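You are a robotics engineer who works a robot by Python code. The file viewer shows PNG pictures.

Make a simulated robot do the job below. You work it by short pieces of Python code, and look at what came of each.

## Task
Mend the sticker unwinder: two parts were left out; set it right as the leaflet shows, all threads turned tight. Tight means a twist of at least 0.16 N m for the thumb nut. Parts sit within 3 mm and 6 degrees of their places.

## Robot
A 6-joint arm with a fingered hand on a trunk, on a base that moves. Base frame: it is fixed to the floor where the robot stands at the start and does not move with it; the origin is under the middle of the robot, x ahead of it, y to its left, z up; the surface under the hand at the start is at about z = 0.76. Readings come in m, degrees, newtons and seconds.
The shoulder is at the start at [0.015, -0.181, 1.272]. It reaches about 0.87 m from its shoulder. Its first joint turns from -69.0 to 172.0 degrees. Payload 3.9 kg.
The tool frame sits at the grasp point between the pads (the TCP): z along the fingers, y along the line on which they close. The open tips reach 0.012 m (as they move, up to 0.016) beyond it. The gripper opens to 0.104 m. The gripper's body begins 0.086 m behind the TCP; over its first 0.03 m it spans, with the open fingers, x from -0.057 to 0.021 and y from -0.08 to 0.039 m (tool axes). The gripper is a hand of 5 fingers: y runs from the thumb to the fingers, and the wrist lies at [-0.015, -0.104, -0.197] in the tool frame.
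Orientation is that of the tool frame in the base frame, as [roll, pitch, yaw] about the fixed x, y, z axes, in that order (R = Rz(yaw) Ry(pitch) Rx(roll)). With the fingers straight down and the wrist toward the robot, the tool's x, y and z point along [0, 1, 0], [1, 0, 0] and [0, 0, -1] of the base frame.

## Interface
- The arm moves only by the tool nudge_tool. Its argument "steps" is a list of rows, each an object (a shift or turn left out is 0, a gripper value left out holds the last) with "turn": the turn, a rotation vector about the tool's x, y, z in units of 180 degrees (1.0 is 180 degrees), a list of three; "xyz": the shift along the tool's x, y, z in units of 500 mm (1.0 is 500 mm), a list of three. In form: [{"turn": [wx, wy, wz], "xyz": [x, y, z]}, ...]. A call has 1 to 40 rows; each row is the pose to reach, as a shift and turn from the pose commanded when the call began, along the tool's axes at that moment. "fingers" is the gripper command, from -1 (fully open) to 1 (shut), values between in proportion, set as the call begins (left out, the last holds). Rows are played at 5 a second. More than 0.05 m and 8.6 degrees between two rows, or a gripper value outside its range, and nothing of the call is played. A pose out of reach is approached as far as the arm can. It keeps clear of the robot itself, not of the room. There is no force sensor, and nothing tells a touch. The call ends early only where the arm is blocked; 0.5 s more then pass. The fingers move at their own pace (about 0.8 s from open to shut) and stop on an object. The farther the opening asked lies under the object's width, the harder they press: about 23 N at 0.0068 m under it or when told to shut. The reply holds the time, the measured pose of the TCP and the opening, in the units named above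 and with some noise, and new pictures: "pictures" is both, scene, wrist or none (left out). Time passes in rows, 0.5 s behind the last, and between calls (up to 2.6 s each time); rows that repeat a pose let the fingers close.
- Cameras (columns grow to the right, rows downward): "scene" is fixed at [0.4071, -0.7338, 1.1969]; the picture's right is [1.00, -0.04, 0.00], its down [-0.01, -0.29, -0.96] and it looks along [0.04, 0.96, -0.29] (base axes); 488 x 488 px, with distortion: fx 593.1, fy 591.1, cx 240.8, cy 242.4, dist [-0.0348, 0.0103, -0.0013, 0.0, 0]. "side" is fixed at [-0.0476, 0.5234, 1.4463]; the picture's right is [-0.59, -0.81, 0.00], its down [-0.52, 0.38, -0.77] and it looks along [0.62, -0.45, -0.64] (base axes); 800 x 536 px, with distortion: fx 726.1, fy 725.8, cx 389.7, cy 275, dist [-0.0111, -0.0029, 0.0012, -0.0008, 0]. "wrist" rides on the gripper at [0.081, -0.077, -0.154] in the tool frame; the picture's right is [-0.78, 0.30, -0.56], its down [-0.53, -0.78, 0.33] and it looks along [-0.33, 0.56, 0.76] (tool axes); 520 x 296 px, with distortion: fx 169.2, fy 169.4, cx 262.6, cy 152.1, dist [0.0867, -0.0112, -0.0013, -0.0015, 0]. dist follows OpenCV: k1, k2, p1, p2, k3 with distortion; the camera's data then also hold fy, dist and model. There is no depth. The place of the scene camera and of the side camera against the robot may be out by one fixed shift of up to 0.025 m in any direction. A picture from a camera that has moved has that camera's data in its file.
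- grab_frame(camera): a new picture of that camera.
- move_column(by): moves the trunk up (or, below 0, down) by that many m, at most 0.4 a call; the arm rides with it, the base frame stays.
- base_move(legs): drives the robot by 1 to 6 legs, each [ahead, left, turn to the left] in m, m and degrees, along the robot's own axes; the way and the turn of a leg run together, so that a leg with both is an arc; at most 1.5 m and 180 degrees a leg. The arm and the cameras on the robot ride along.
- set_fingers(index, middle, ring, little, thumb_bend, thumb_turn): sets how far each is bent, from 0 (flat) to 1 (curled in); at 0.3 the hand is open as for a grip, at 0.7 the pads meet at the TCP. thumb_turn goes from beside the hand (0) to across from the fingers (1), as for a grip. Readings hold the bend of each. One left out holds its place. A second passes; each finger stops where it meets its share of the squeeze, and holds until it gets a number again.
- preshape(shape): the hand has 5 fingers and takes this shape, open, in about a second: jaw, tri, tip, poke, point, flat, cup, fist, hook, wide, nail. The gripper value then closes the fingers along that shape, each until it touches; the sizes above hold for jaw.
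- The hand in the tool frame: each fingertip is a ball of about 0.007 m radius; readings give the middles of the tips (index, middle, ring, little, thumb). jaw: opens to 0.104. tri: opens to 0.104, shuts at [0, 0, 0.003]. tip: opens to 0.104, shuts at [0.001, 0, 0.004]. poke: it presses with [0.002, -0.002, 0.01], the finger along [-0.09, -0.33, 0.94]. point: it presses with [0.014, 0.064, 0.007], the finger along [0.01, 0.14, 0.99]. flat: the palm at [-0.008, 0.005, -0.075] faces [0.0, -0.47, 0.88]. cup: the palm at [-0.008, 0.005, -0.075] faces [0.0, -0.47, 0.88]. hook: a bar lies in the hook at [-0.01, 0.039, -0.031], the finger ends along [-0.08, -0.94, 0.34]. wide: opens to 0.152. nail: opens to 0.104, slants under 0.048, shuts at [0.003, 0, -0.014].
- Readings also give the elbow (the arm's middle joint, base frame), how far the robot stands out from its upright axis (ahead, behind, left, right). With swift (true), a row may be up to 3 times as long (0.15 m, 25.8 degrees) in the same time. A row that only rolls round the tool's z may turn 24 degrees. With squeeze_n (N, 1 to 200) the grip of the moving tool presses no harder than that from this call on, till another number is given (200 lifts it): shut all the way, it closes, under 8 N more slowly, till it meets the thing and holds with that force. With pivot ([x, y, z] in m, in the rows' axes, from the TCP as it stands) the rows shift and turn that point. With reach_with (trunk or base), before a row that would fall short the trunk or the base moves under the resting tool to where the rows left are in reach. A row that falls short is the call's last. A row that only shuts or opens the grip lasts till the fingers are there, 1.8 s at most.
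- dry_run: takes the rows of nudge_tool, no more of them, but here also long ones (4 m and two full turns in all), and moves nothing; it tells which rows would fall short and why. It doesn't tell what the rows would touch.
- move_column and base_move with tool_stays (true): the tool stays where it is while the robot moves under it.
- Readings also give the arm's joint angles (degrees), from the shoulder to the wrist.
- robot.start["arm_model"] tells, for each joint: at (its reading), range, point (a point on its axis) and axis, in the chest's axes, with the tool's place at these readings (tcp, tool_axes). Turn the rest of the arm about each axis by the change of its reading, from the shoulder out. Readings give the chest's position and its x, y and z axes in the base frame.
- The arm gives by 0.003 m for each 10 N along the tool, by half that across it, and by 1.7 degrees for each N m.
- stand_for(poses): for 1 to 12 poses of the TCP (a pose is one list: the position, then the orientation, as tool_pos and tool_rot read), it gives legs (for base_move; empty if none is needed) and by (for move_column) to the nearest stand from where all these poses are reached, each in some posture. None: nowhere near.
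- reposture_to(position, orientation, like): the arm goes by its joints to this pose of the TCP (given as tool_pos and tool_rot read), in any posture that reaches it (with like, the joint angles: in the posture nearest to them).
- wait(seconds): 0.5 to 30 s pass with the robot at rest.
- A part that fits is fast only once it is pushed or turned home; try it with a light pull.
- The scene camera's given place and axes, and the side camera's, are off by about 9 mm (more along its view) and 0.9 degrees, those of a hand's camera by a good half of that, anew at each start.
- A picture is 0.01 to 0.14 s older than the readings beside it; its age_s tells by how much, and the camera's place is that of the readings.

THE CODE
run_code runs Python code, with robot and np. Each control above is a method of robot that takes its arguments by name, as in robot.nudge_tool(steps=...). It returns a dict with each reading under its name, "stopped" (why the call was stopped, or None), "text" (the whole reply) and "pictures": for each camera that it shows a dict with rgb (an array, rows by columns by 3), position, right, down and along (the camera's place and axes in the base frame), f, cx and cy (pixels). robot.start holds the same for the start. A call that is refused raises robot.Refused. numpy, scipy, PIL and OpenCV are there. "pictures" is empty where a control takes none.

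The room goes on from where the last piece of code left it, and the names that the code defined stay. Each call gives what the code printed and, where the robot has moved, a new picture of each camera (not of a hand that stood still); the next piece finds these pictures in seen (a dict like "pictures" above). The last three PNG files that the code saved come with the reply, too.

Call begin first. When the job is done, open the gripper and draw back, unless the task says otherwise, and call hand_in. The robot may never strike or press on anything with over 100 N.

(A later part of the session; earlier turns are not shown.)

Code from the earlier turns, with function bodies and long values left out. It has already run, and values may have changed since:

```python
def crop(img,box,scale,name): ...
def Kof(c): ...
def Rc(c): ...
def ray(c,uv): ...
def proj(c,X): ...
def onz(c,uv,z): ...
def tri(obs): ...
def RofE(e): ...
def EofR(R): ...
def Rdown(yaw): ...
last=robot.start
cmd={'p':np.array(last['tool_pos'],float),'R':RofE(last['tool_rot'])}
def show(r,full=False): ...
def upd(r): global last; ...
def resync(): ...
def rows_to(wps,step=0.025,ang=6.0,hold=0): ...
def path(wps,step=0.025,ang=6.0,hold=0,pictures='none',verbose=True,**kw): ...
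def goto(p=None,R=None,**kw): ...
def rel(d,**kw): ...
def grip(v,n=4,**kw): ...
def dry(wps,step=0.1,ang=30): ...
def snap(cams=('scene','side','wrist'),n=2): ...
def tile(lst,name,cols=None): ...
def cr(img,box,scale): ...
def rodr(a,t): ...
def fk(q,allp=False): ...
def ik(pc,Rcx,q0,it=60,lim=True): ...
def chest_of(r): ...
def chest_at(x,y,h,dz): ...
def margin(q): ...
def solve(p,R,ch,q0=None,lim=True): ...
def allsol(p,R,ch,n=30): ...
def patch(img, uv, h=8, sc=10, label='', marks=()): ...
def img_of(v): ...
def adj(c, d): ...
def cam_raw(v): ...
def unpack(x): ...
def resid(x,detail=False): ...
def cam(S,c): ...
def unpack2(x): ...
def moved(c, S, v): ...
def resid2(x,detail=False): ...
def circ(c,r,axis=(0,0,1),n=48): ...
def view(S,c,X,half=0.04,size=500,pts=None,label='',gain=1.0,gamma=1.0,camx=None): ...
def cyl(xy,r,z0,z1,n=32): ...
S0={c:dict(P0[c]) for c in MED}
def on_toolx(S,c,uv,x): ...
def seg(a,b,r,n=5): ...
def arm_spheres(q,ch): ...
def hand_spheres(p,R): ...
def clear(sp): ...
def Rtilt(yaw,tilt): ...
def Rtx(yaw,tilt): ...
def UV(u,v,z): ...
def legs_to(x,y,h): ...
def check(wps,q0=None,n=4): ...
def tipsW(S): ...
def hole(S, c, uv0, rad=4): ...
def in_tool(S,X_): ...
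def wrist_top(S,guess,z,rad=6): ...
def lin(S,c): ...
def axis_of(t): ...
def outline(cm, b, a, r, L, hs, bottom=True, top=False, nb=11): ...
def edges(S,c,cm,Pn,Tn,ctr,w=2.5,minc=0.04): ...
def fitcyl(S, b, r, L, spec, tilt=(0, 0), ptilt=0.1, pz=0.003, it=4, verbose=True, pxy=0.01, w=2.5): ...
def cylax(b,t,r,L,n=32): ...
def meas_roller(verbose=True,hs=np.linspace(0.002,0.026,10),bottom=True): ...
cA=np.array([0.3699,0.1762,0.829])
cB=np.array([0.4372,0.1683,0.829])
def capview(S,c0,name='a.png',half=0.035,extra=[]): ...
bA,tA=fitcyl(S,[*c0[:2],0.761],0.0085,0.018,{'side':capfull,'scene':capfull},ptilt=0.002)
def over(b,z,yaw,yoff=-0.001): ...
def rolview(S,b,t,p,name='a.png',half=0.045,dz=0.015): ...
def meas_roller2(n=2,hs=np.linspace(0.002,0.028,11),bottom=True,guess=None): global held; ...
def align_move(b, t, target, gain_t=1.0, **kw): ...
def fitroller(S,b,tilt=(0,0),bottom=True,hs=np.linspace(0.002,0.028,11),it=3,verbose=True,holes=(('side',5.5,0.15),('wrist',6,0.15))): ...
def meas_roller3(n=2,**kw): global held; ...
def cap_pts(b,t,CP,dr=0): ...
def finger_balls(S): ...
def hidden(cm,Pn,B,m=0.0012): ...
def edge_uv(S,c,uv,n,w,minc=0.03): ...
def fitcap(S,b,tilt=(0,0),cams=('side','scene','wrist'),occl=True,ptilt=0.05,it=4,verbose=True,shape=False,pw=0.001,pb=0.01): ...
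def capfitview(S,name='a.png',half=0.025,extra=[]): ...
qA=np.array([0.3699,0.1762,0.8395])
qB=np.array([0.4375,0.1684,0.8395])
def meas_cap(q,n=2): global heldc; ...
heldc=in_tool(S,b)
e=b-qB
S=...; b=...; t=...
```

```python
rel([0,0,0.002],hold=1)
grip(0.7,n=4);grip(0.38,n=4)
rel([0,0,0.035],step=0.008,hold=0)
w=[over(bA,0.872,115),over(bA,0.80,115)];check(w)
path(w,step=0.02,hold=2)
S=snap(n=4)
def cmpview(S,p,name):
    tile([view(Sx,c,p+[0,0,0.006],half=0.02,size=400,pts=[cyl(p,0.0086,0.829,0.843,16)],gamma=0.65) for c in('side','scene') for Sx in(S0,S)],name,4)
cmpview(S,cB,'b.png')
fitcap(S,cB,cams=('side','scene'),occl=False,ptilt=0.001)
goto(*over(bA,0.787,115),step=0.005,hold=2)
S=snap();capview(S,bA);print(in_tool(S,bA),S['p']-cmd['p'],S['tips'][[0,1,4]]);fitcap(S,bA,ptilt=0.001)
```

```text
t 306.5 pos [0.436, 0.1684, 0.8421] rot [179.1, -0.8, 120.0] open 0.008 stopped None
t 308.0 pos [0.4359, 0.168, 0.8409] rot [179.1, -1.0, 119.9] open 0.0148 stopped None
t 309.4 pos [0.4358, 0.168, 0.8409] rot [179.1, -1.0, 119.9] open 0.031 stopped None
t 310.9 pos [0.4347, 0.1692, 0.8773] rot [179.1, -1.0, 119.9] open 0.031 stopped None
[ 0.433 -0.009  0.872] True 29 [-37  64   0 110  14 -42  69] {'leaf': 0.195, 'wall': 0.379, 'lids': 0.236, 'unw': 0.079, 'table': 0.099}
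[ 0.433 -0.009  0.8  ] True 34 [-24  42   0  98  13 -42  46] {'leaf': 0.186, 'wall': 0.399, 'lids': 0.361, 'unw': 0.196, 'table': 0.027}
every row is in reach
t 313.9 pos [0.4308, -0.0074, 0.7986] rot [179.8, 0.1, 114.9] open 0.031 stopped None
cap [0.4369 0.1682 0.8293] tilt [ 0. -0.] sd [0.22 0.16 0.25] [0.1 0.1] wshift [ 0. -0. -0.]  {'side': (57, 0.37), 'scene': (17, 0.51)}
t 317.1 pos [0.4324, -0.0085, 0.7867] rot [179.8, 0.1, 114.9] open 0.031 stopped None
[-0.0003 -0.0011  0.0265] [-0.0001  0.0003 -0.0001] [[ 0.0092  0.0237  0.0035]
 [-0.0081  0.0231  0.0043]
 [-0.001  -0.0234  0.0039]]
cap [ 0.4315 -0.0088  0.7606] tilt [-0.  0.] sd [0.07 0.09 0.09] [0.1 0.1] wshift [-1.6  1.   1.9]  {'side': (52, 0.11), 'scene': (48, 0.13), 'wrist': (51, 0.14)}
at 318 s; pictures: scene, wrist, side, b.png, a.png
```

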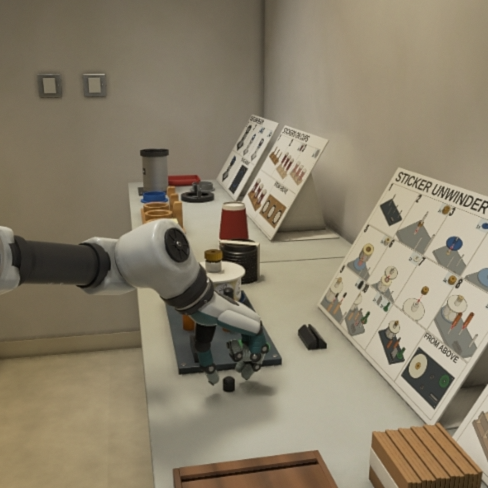

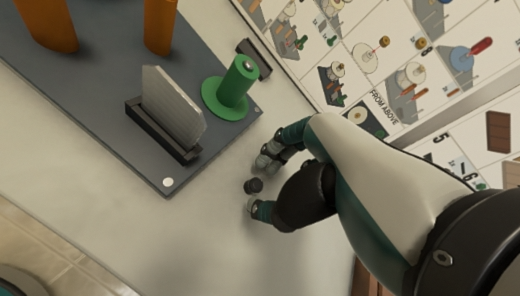

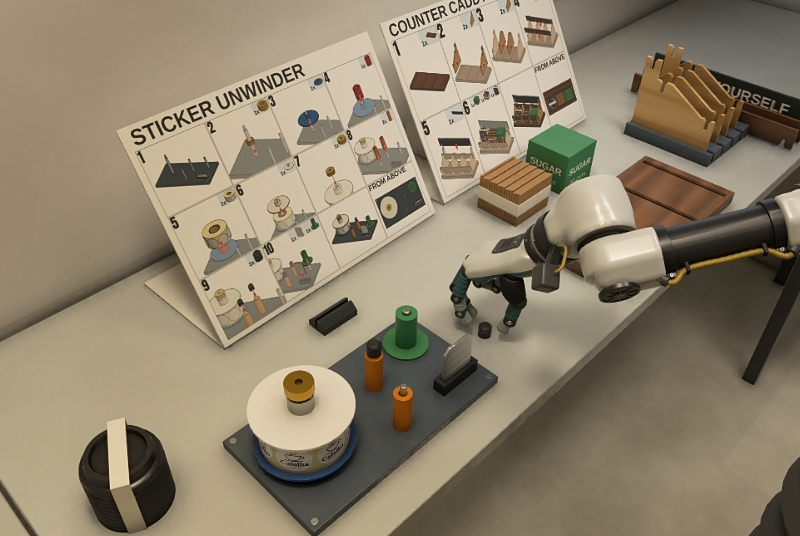

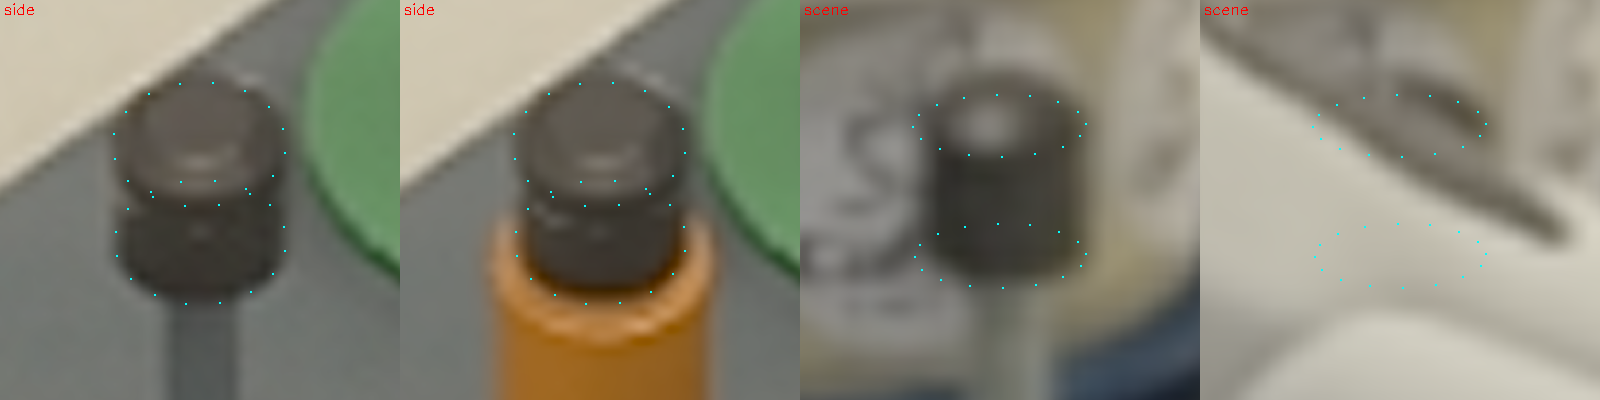

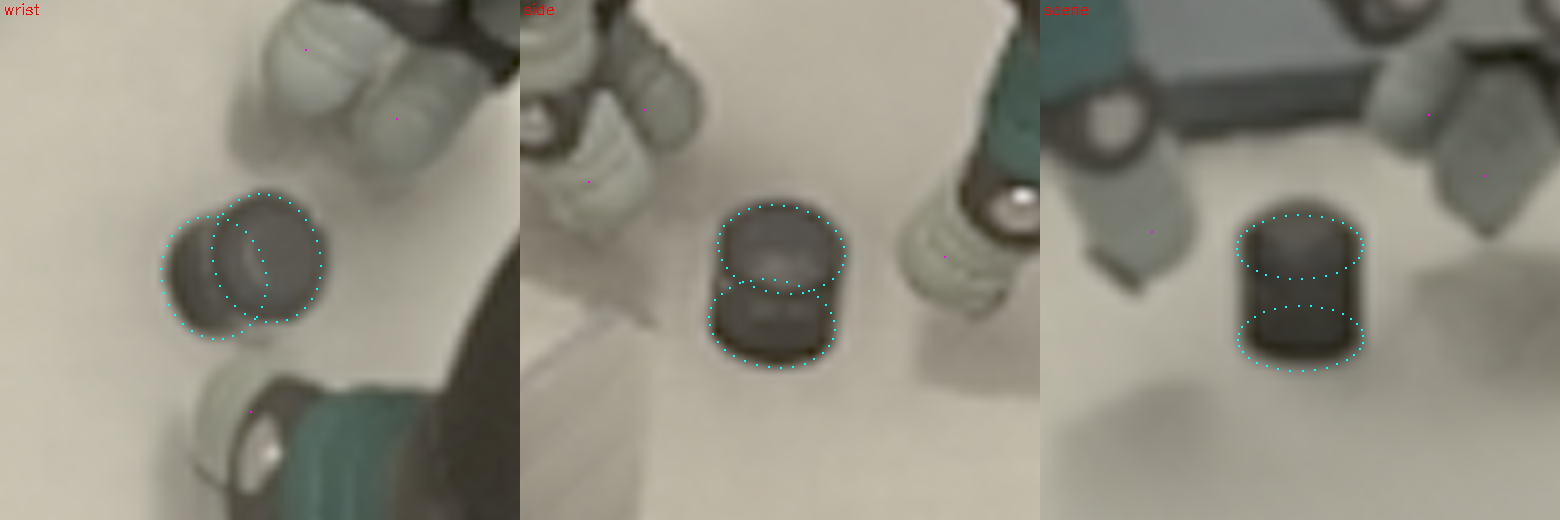

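```python
goto(cmd['p']+cmd['R']@[-0.0004,-0.0004,0.0112],step=0.004,hold=2)
r=grip(1.0,n=8,squeeze_n=6)
r=grip(1.0,n=3,squeeze_n=10);show(r,True)
rel([0,0,0.02],step=0.006,hold=1)
heldc=np.array([0,0,0.0145])
S,b,t=meas_cap(qA,n=3);capfitview(S,'a.png')
R=Rdown(117)
w=[(np.r_[cmd['p'][:2],0.872],cmd['R']),(qA+[0,0,0.02]-R@heldc,R),(qA+[0,0,0.009]-R@heldc,R)];check(w)
path(w,step=0.015,hold=2)
S,b,t=meas_cap(qA,n=3)
capfitview(S,'b.png',extra=[cyl(qA,0.004,0.827,0.8395,16)])
```

```text
t 319.3 pos [0.4334, -0.0096, 0.7758] rot [179.8, 0.1, 114.9] open 0.031 stopped None
t 321.7 pos [0.4329, -0.0096, 0.7755] rot [179.8, 0.1, 114.9] open 0.0095 stopped None
t 322.6 pos [0.433, -0.0095, 0.7757] rot [179.8, 0.1, 114.9] open 0.0083 stopped None
t 322.6 pos [0.433, -0.0095, 0.7757] rot [179.8, 0.1, 114.9] open 0.0083 stopped None
  tips [[0.0083, 0.0129, 0.0037], [-0.0087, 0.0116, 0.0044], [-0.0248, -0.0038, -0.0647], [-0.0365, -0.0064, -0.0703], [-0.0007, -0.0137, 0.0025]] 
  bend [0.65, 0.67, 1.0, 1.0, 0.67, 1.0] joints [-21.7, 38.2, 0.0, 93.9, 11.5, -40.1, 42.5] elbow [0.1079, -0.2464, 1.0687]
t 323.7 pos [0.4336, -0.0093, 0.7943] rot [179.8, 0.1, 114.8] open 0.0083 stopped None
cap [ 0.4322 -0.008   0.7796] tilt [1.7 3.6] sd [0.22 0.2  0.13] [1.9 1.1] wshift [0.1 1.1 1.1]  {'side': (30, 0.21), 'scene': (25, 0.26), 'wrist': (36, 0.22)}
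   off [  62.35 -184.16  -59.88] in tool [ 1.6 -0.7 14.5] lag [ 1.2 -0.1 -1.7] open 0.0091
[ 0.432 -0.009  0.872] True 29 [-37  63   0 110  14 -42  68] {'leaf': 0.191, 'wall': 0.4, 'lids': 0.362, 'unw': 0.196, 'table': 0.042}
[0.371 0.175 0.874] True 32 [ -1  10   0 108  -6 -73  26] {'leaf': 0.222, 'wall': 0.408, 'lids': 0.195, 'unw': 0.031, 'table': 0.099}
[0.371 0.175 0.863] True 33 [ -1  10   0 106  -6 -71  26] {'leaf': 0.236, 'wall': 0.434, 'lids': 0.192, 'unw': 0.025, 'table': 0.09}
every row is in reach
t 329.7 pos [0.3716, 0.1738, 0.862] rot [179.8, -0.1, 116.8] open 0.009 stopped None
cap [0.3705 0.1757 0.8463] tilt [-0.8  3. ] sd [0.25 0.19 0.17] [2.1 1. ] wshift [-0.2  0.2  0.9]  {'side': (27, 0.34), 'scene': (20, 0.31), 'wrist': (25, 0.15)}
   off [ 0.6  -0.53  6.85] in tool [ 2.2 -0.3 15.9] lag [ 0.4 -1.2 -0.8] open 0.0082
at 331 s; pictures: scene, wrist, side, a.png, b.png
```

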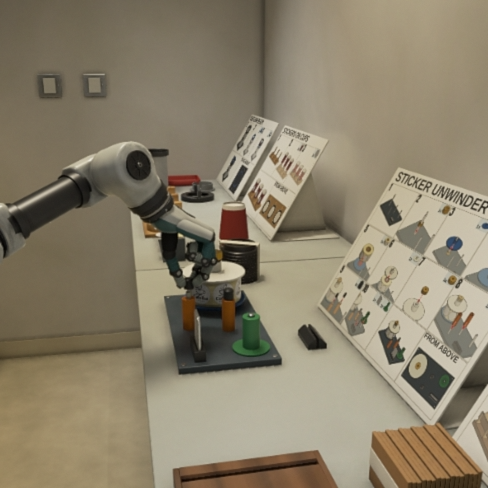

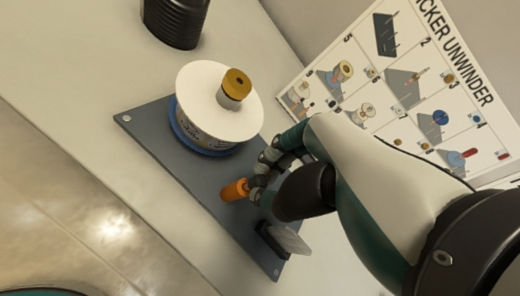

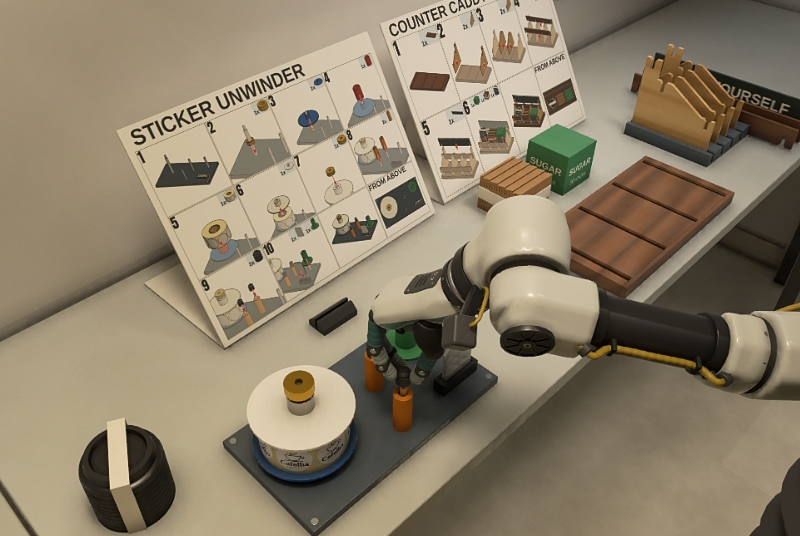

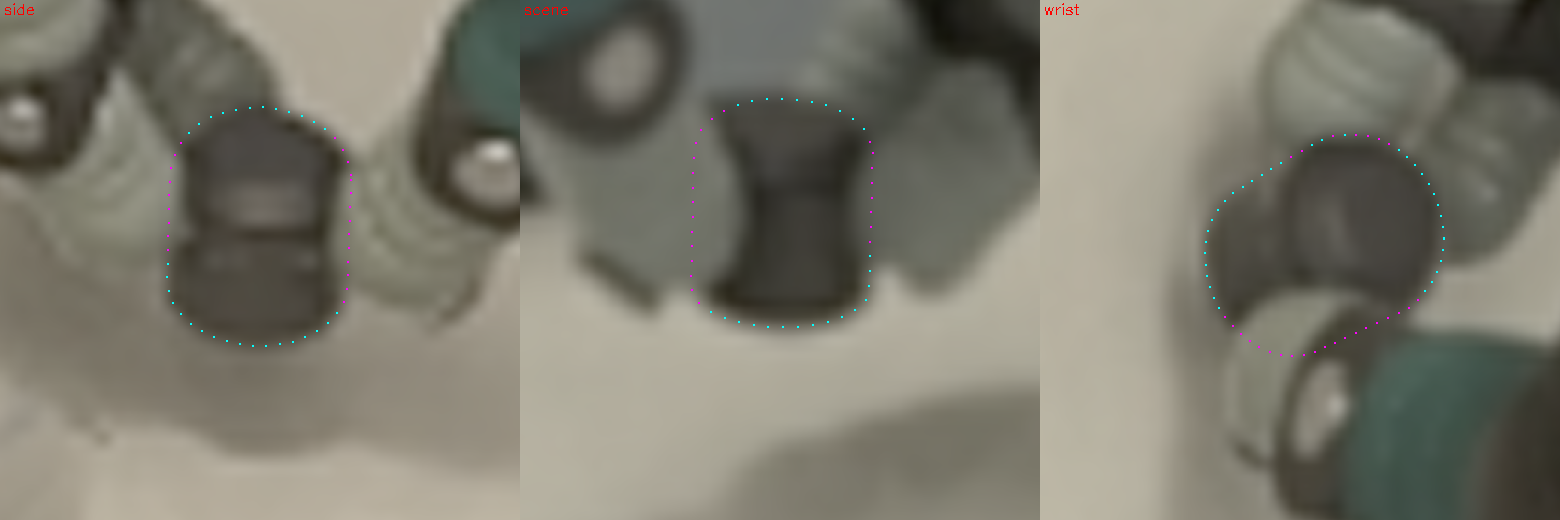

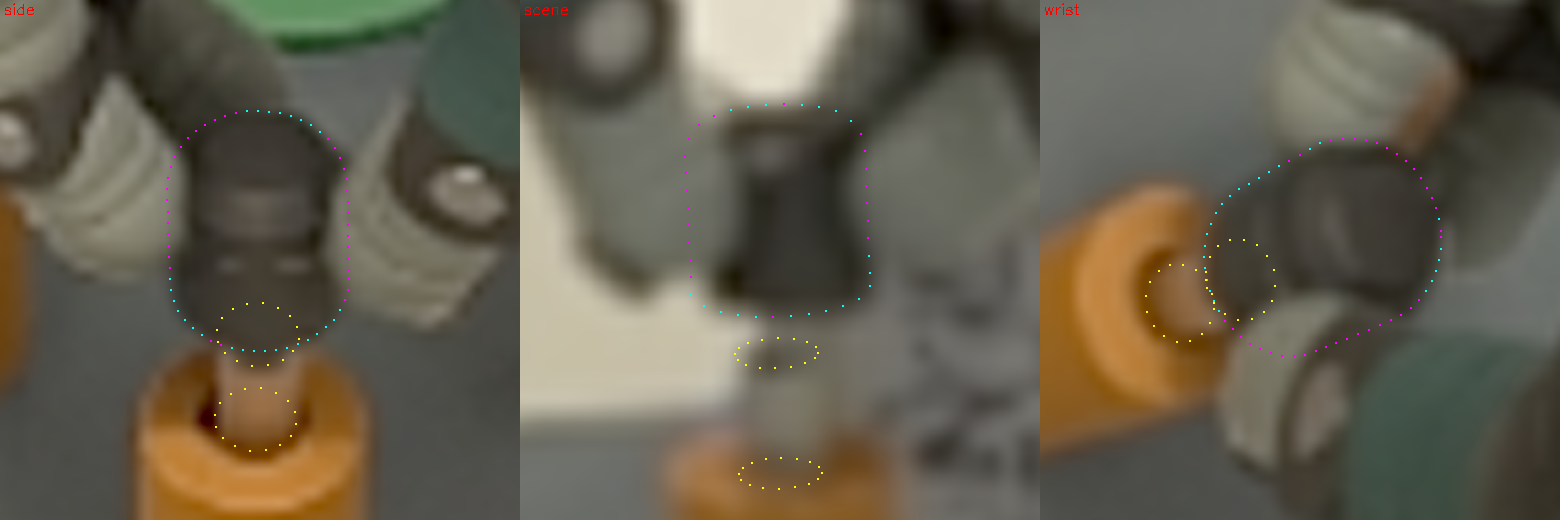

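```python
qA=np.array([0.3699,0.1760,0.8395])
align_move(b,t,qA+[0,0,0.004],gain_t=0.7,step=0.002,hold=3)
for k in range(3):
    S,b,t=meas_cap(qA);e=b-qA
    if np.linalg.norm(e[:2])<0.0007:break
    rel([-e[0]*0.7,-e[1]*0.7,0],hold=3)
if np.linalg.norm(e[:2])<0.0007:
    rel([-e[0]*0.5,-e[1]*0.5,-e[2]-0.004],step=0.001,hold=2)
    S,b,t=meas_cap(qA)
capfitview(S,'b.png',extra=[cyl(qA,0.004,0.827,0.8395,16)])
```

```text
t 332.3 pos [0.3703, 0.1749, 0.8594] rot [179.3, -2.3, 116.8] open 0.0082 stopped None
cap [0.37   0.177  0.8429] tilt [2.4 0.9] sd [0.26 0.2  0.16] [2.4 1.3] wshift [1.1 0.7 0.7]  {'side': (23, 0.17), 'scene': (20, 0.42), 'wrist': (17, 0.21)}
   off [0.14 0.95 3.39] in tool [ 1.4  0.4 16.6] lag [-0.4  0.  -0.6] open 0.008
t 334.2 pos [0.3703, 0.1749, 0.8594] rot [179.3, -2.3, 116.8] open 0.0079 stopped None
cap [0.37   0.1771 0.8428] tilt [4.2 1.7] sd [0.29 0.21 0.17] [2.5 1.2] wshift [1.3 0.8 0.2]  {'side': (22, 0.18), 'scene': (19, 0.39), 'wrist': (18, 0.21)}
   off [0.07 1.09 3.31] in tool [ 1.4  0.5 16.7] lag [-0.4  0.7 -0.6] open 0.0079
t 336.1 pos [0.3701, 0.173, 0.8598] rot [179.3, -2.3, 116.8] open 0.0079 stopped None
cap [0.3699 0.1756 0.8435] tilt [3.6 1. ] sd [0.27 0.2  0.16] [2.4 1.2] wshift [0.9 1.  0.3]  {'side': (23, 0.19), 'scene': (19, 0.31), 'wrist': (17, 0.21)}
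   off [-0.04 -0.39  4.01] in tool [ 1.7  0.7 16.3] lag [-0.6 -0.3 -0.3] open 0.0079
t 339.6 pos [0.371, 0.1736, 0.8516] rot [179.3, -2.4, 116.9] open 0.0079 stopped None
cap [0.3697 0.1761 0.8368] tilt [2.6 0.2] sd [0.27 0.24 0.17] [1.9 1.1] wshift [ 2.9  0.6 -0.3]  {'side': (12, 0.25), 'scene': (20, 0.13), 'wrist': (31, 0.25)}
   off [-0.18  0.07 -2.75] in tool [ 2.3 -0.2 15. ] lag [ 0.3 -0.1 -0.4] open 0.0079
at 341 s; pictures: scene, wrist, side, b.png
```

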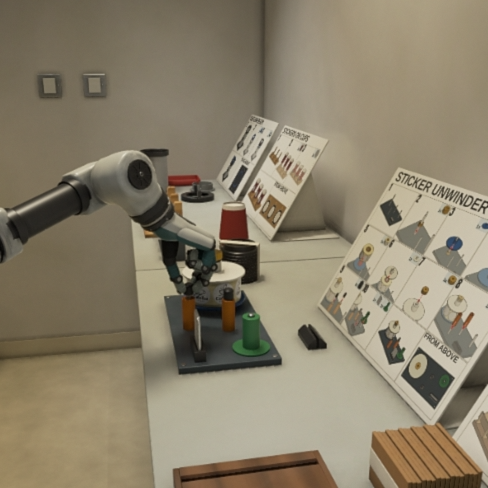

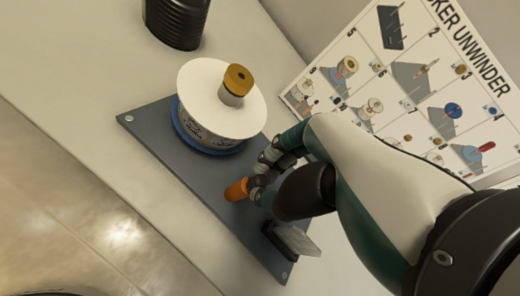

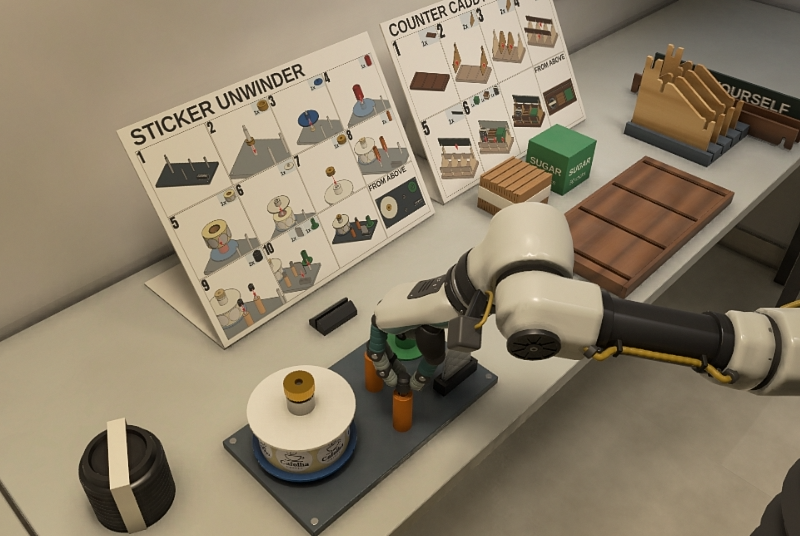

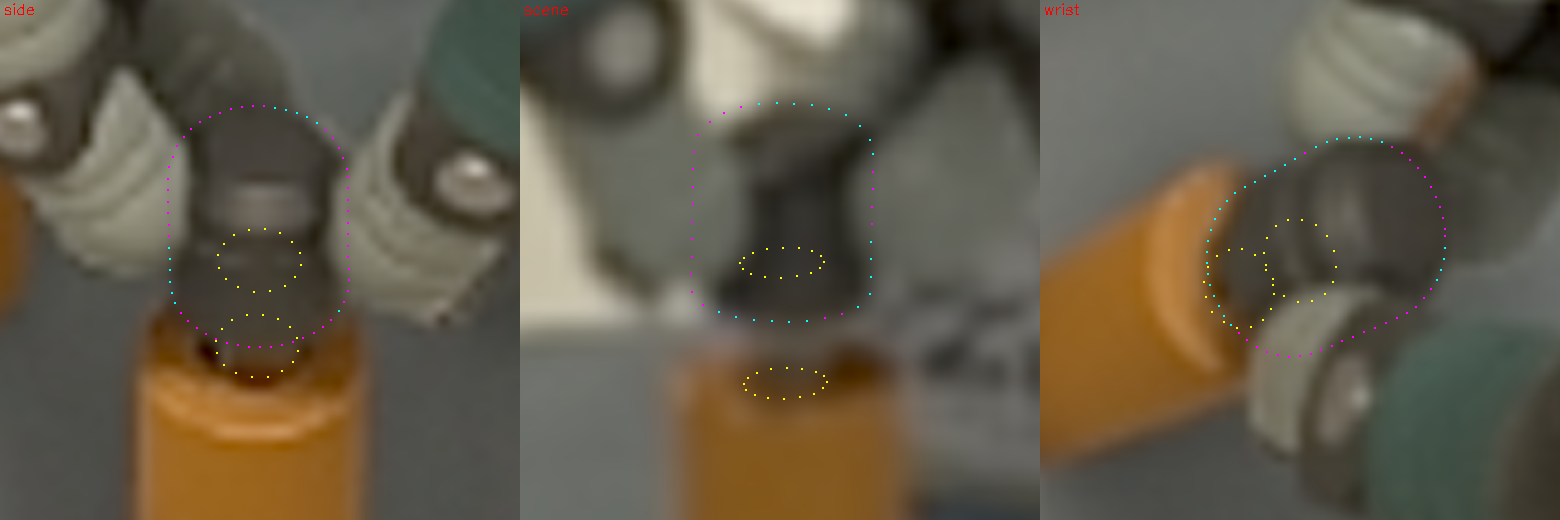

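```python
r=grip(1.0,n=3,squeeze_n=16)
for i in range(4):
    r=rel([0,0,-0.003],step=0.001,hold=1,verbose=False);print((np.array(r['tool_pos'])-cmd['p'])*1000,r['tool_pos'],r['opening'])
    S,b,t=meas_cap(qA,n=1)
capfitview(S,'b.png',extra=[cyl(cA,0.0086,0.829,0.843,16)])
```

```text
t 341.7 pos [0.3709, 0.1734, 0.8515] rot [179.3, -2.4, 116.9] open 0.009 stopped None
[ 0.0875 -0.0845 -1.0279] [0.3708, 0.1735, 0.848] 0.0089
cap [0.3684 0.1778 0.8334] tilt [0.5 3.1] sd [0.38 0.2  0.23] [2.  1.1] wshift [ 0.9  2.6 -0.2]  {'side': (19, 0.44), 'scene': (15, 0.29), 'wrist': (29, 0.24)}
   off [-1.49  1.84 -6.15] in tool [ 4.5 -0.3 14.7] lag [ 0.1 -0.2 -1.1] open 0.0089
[-1.2125  0.5155 -0.7279] [0.3695, 0.1741, 0.8453] 0.0089
cap [0.3688 0.1781 0.8288] tilt [ 0.4 -7.9] sd [0.39 0.41 0.21] [2.6 2.6] wshift [-2.4  0.6 -0.1]  {'side': (21, 0.29), 'scene': (21, 0.39), 'wrist': (14, 0.2)}
   off [ -1.1    2.08 -10.66] in tool [ 3.2  1.1 16.7] lag [-1.3  0.5 -0.6] open 0.0089
[-2.5125  0.4155 -0.0279] [0.3682, 0.174, 0.843] 0.0083
cap [0.3696 0.1769 0.828 ] tilt [-0.1 -0.9] sd [0.38 0.29 0.18] [2.4 1.5] wshift [-2.1  1.3  0.1]  {'side': (22, 0.28), 'scene': (18, 0.35), 'wrist': (13, 0.18)}
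   off [ -0.33   0.89 -11.51] in tool [ 1.4  2.2 15.1] lag [-2.4  0.4 -0. ] open 0.0083
[-2.3125  0.3155  2.5721] [0.3684, 0.1739, 0.8426] 0.0084
cap [0.3694 0.1763 0.8278] tilt [0.6 1. ] sd [0.37 0.27 0.18] [2.3 1.3] wshift [-0.7  0.7  0.1]  {'side': (22, 0.22), 'scene': (15, 0.33), 'wrist': (24, 0.14)}
   off [ -0.47   0.33 -11.69] in tool [ 1.1  1.8 14.9] lag [-2.3  0.3  2.6] open 0.0082
at 348 s; pictures: scene, wrist, side, b.png
```

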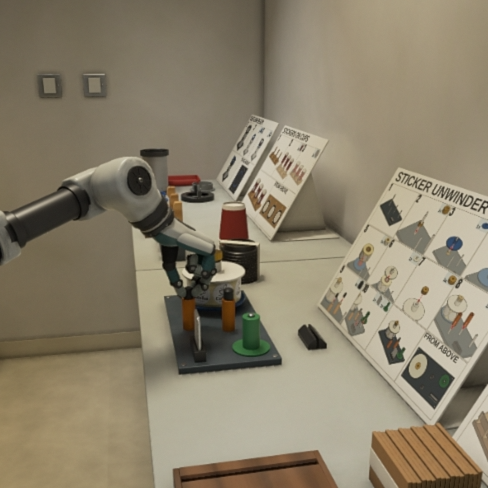

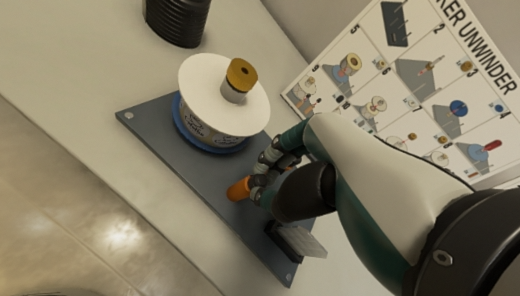

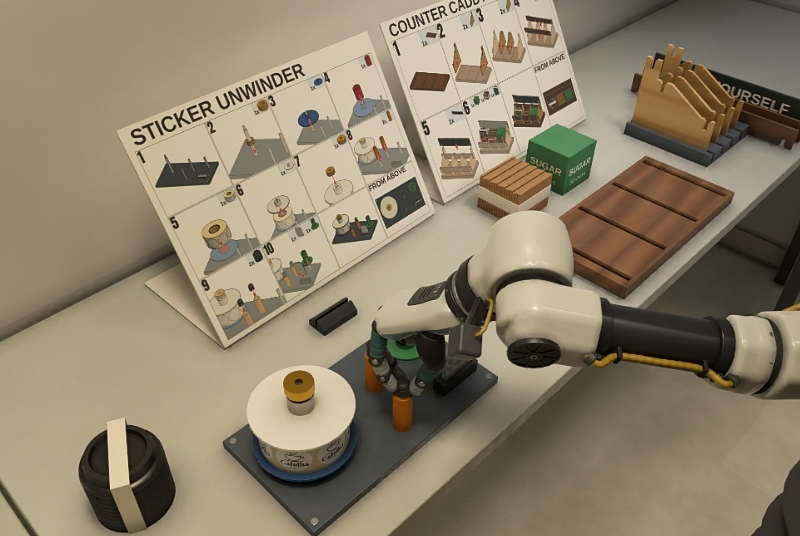

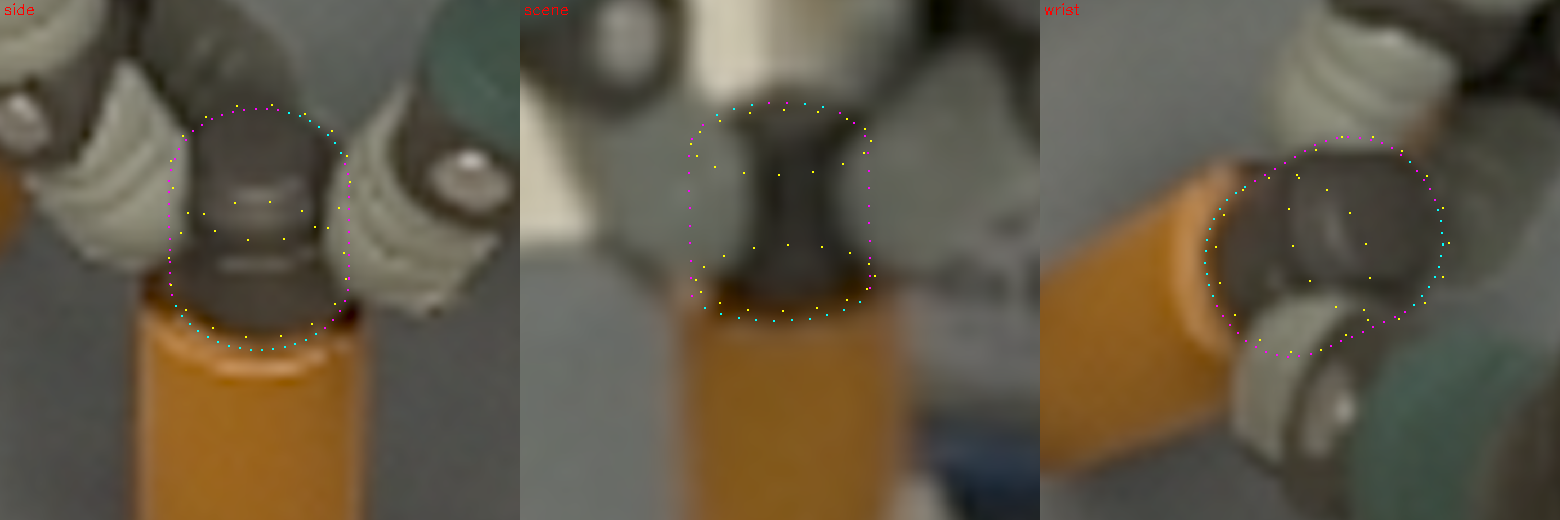

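```python
rel([-0.001,0,0.002],hold=1)
grip(0.7,n=4);grip(0.38,n=4)
rel([0,0,0.04],step=0.008,hold=0)
goto(np.array([0.40,0.16,0.93]),Rdown(120),hold=2)
S=snap(n=4);SC=S
tile([view(Sx,c,p+[0,0,0.006],half=0.02,size=400,pts=[cyl(p,0.0086,0.829,0.843,16)],gamma=0.65) for p in(cA,cB) for c in('side','scene') for Sx in(S0,S)],'a.png',4)
```

```text
t 348.2 pos [0.3683, 0.174, 0.8428] rot [179.2, -2.5, 116.9] open 0.0082 stopped None
t 349.7 pos [0.37, 0.1744, 0.8416] rot [179.3, -2.2, 116.9] open 0.0162 stopped None
t 351.1 pos [0.37, 0.1743, 0.8417] rot [179.3, -2.2, 116.9] open 0.0323 stopped None
t 352.5 pos [0.3693, 0.1741, 0.884] rot [179.2, -2.4, 116.8] open 0.0323 stopped None
t 353.6 pos [0.3983, 0.161, 0.9293] rot [179.9, -0.2, 120.2] open 0.0323 stopped None
at 356 s; pictures: scene, wrist, side, a.png
```

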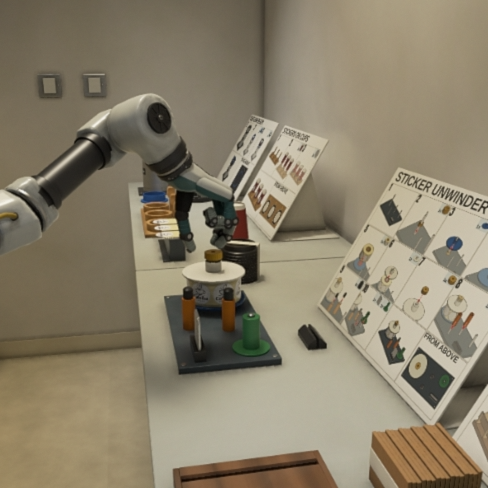

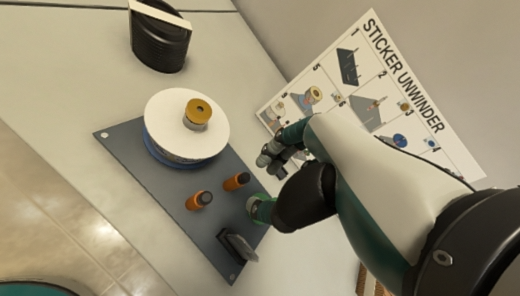

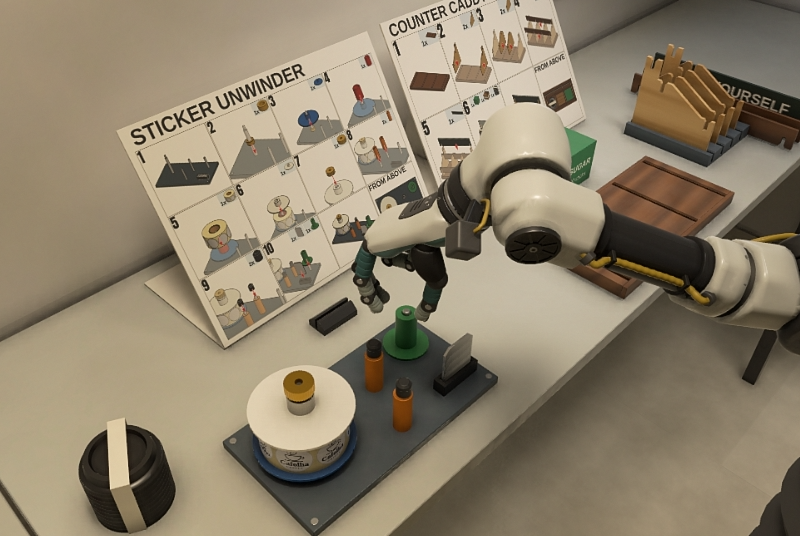

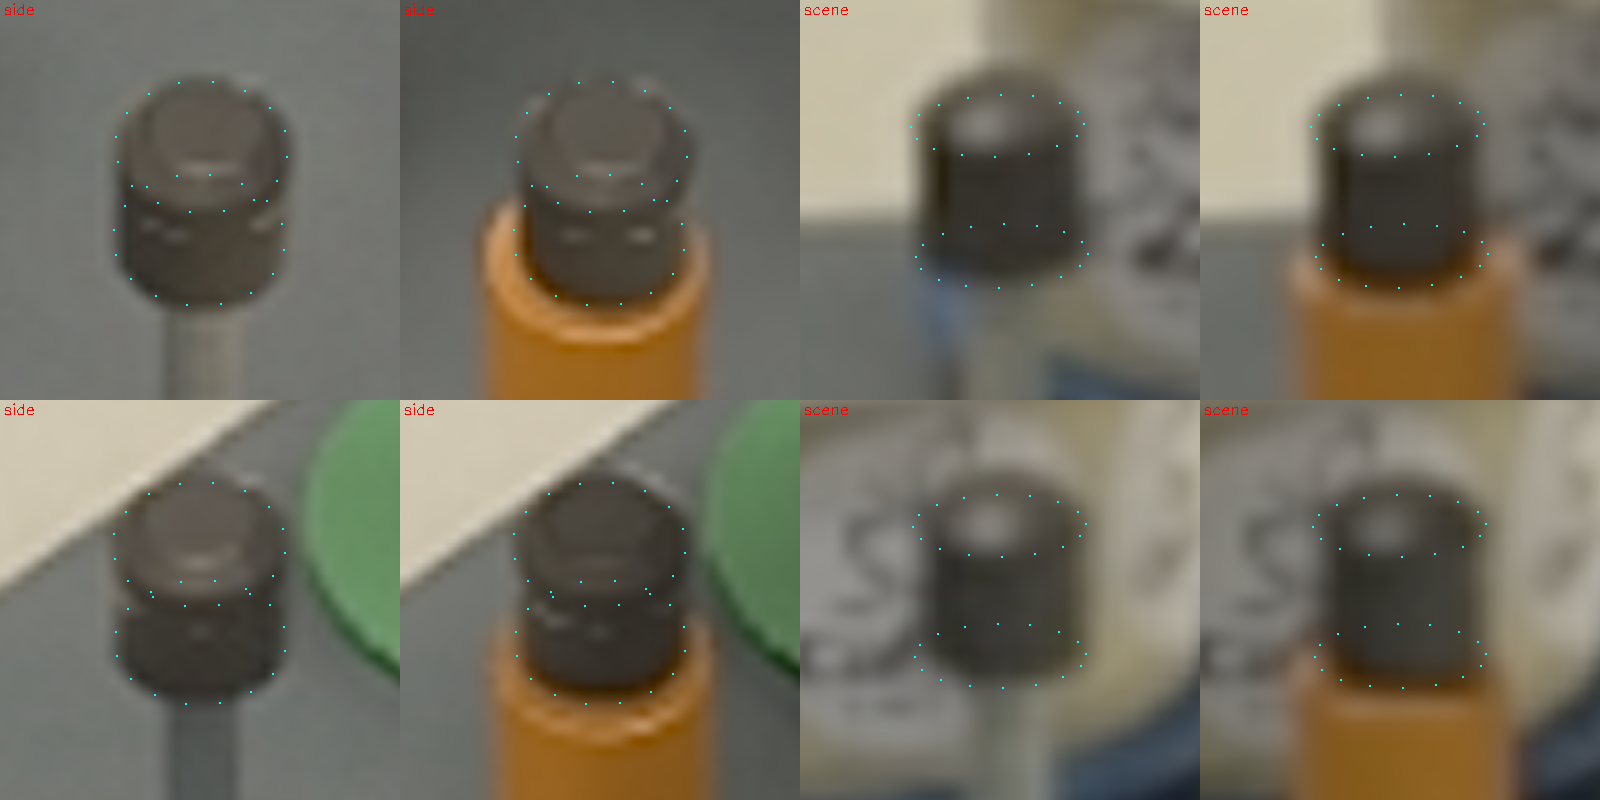

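```python
def pulltest(c,yaw,sq=2.5):
    path([over(c,0.875,yaw)],step=0.02,hold=1,fingers=0.38,verbose=False)
    goto(*over(c,0.8425,yaw,yoff=0.0),step=0.006,hold=2,verbose=False)
    for k in range(3):
        r=grip(1.0,n=8,squeeze_n=sq,verbose=False)
        if r['opening']<0.0125:break
    show(r,True)
    Sa=snap()
    r=rel([0,0,0.005],step=0.0007,hold=2)
    Sb=snap();print('lag',(Sb['p']-cmd['p'])*1e3,'rose',(Sb['p']-Sa['p'])*1e3,Sb['tips'][[0,1,4]])
    return Sa,Sb
Sa,Sb=pulltest(cB,120)
tile([view(Sx,c,cB+[0,0,0.008],half=0.025,size=500,pts=[cyl(cB,0.0086,0.829,0.843,16)],gamma=0.65) for Sx in(Sa,Sb) for c in('side','scene','wrist')],'a.png',3)
```

```text
t 361.8 pos [0.4369, 0.1696, 0.8416] rot [179.9, -0.2, 120.2] open 0.0107 stopped None
  tips [[0.0095, 0.0098, 0.0047], [-0.0092, 0.0121, 0.0033], [-0.025, -0.0066, -0.059], [-0.037, -0.0071, -0.065], [0.0005, -0.0147, 0.0025]] 
  bend [0.68, 0.66, 0.98, 0.98, 0.65, 1.0] joints [4.6, 17.9, 0.0, 94.1, 4.3, -63.6, 22.9] elbow [0.1086, -0.0849, 1.0144]
t 365.0 pos [0.4379, 0.1694, 0.8449] rot [179.9, -0.2, 120.2] open 0.0093 stopped None
lag [ 0.7  1.1 -2.6] rose [ 1.05 -0.1   3.15] [[ 0.009   0.0107  0.0044]
 [-0.0092  0.0121  0.0033]
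 [-0.0006 -0.0153  0.0025]]
at 366 s; pictures: scene, wrist, side, a.png
```

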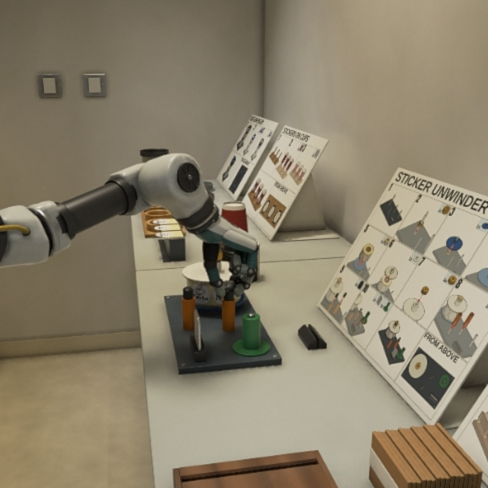

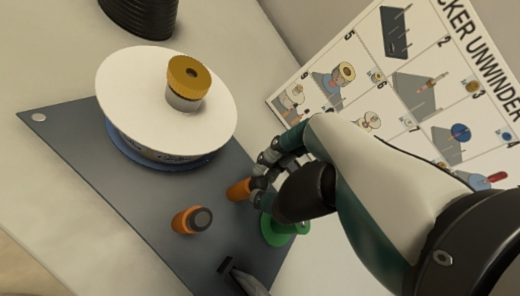

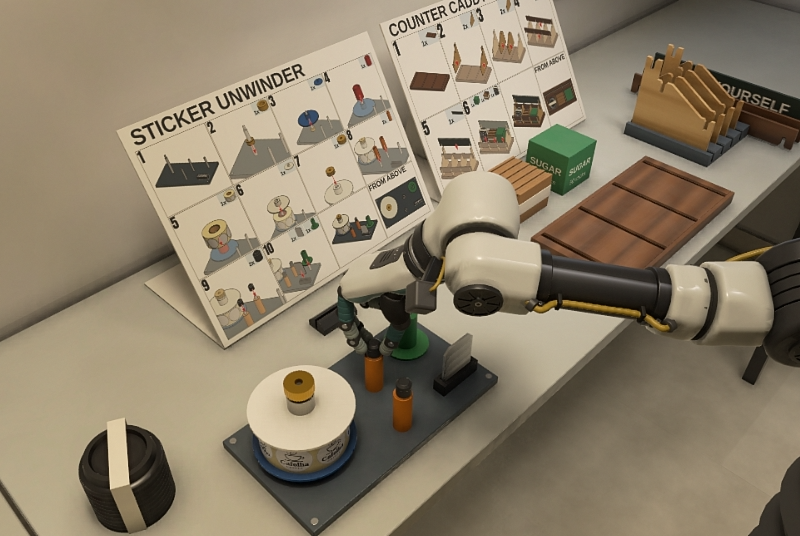

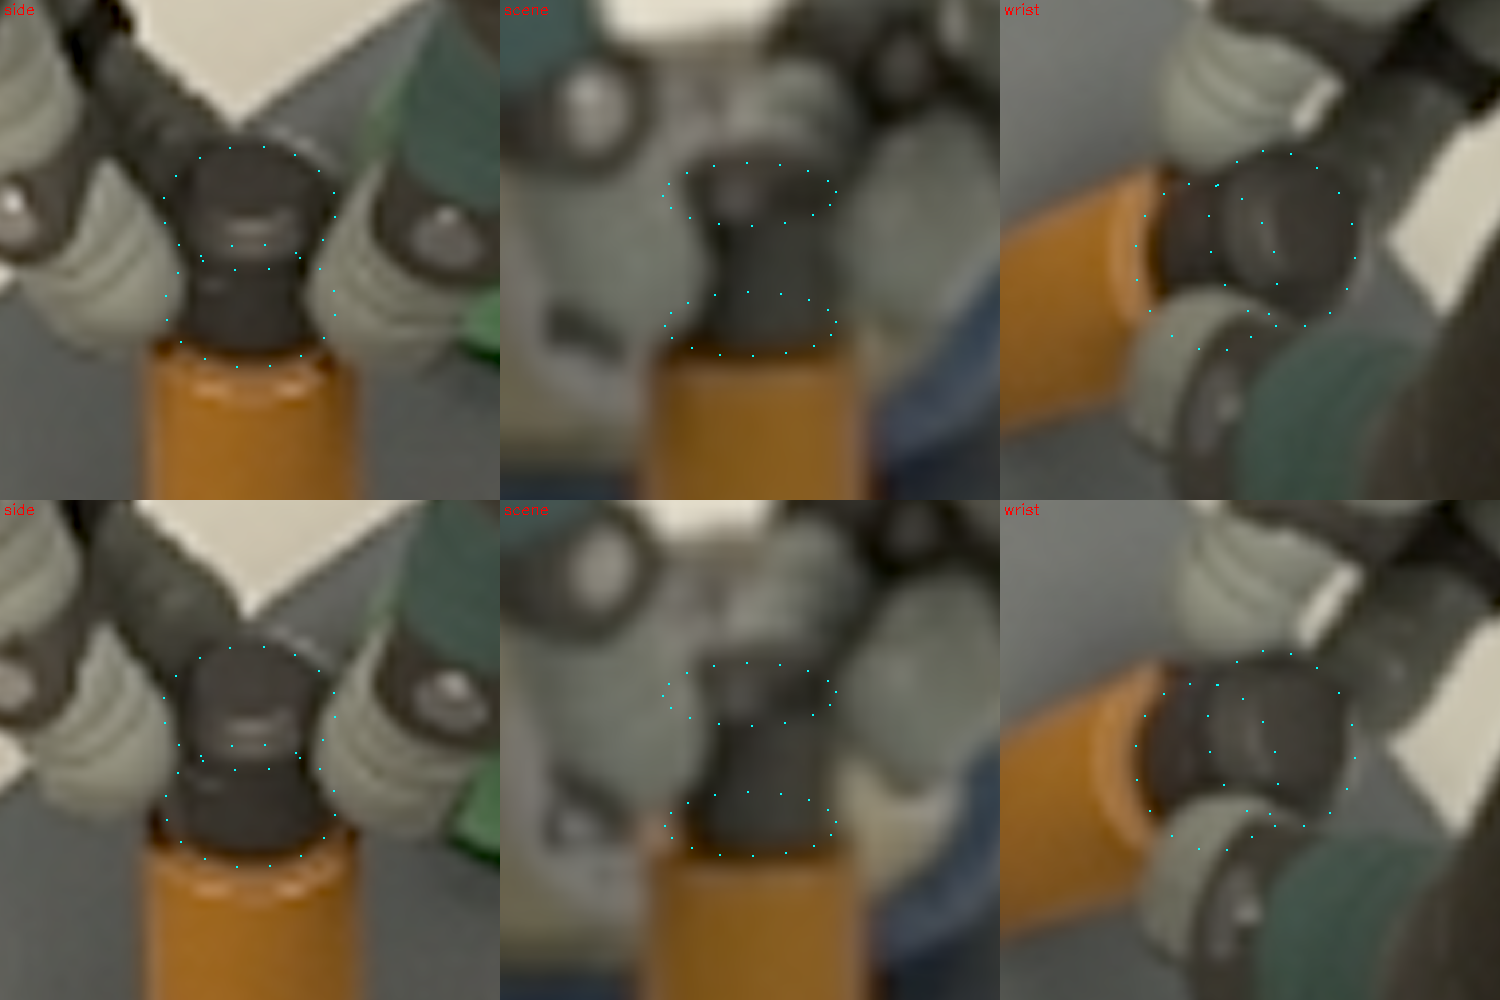

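```python
rel([0,0,-0.002],hold=1,verbose=False)
grip(0.38,n=5)
rel([0,0,0.03],step=0.008,verbose=False)
Sa,Sb=pulltest(cA,117)
tile([view(Sx,c,cA+[0,0,0.008],half=0.025,size=500,pts=[cyl(cA,0.0086,0.829,0.843,16)],gamma=0.65) for Sx in(Sa,Sb) for c in('side','scene','wrist')],'a.png',3)
```

```text
t 368.5 pos [0.4379, 0.1685, 0.8447] rot [179.9, -0.2, 120.2] open 0.0312 stopped None
t 375.9 pos [0.3702, 0.1759, 0.843] rot [-179.9, -0.1, 116.9] open 0.0069 stopped None
  tips [[0.0085, 0.0097, 0.0056], [-0.0098, 0.0114, 0.0045], [-0.0236, -0.0066, -0.0597], [-0.0376, -0.0068, -0.0649], [-0.0003, -0.0157, 0.0036]] 
  bend [0.66, 0.67, 0.97, 0.98, 0.66, 1.0] joints [-1.4, 8.5, 0.0, 103.2, -7.1, -67.8, 26.0] elbow [0.0443, -0.0791, 0.9946]
t 379.0 pos [0.37, 0.178, 0.8462] rot [-179.8, -0.1, 116.9] open 0.0065 stopped None
lag [ 0.1  1.7 -1.2] rose [-0.2  2.   3.3] [[ 0.0085  0.0097  0.0056]
 [-0.0098  0.0114  0.0045]
 [-0.0003 -0.0157  0.0036]]
at 380 s; pictures: scene, wrist, side, a.png
```

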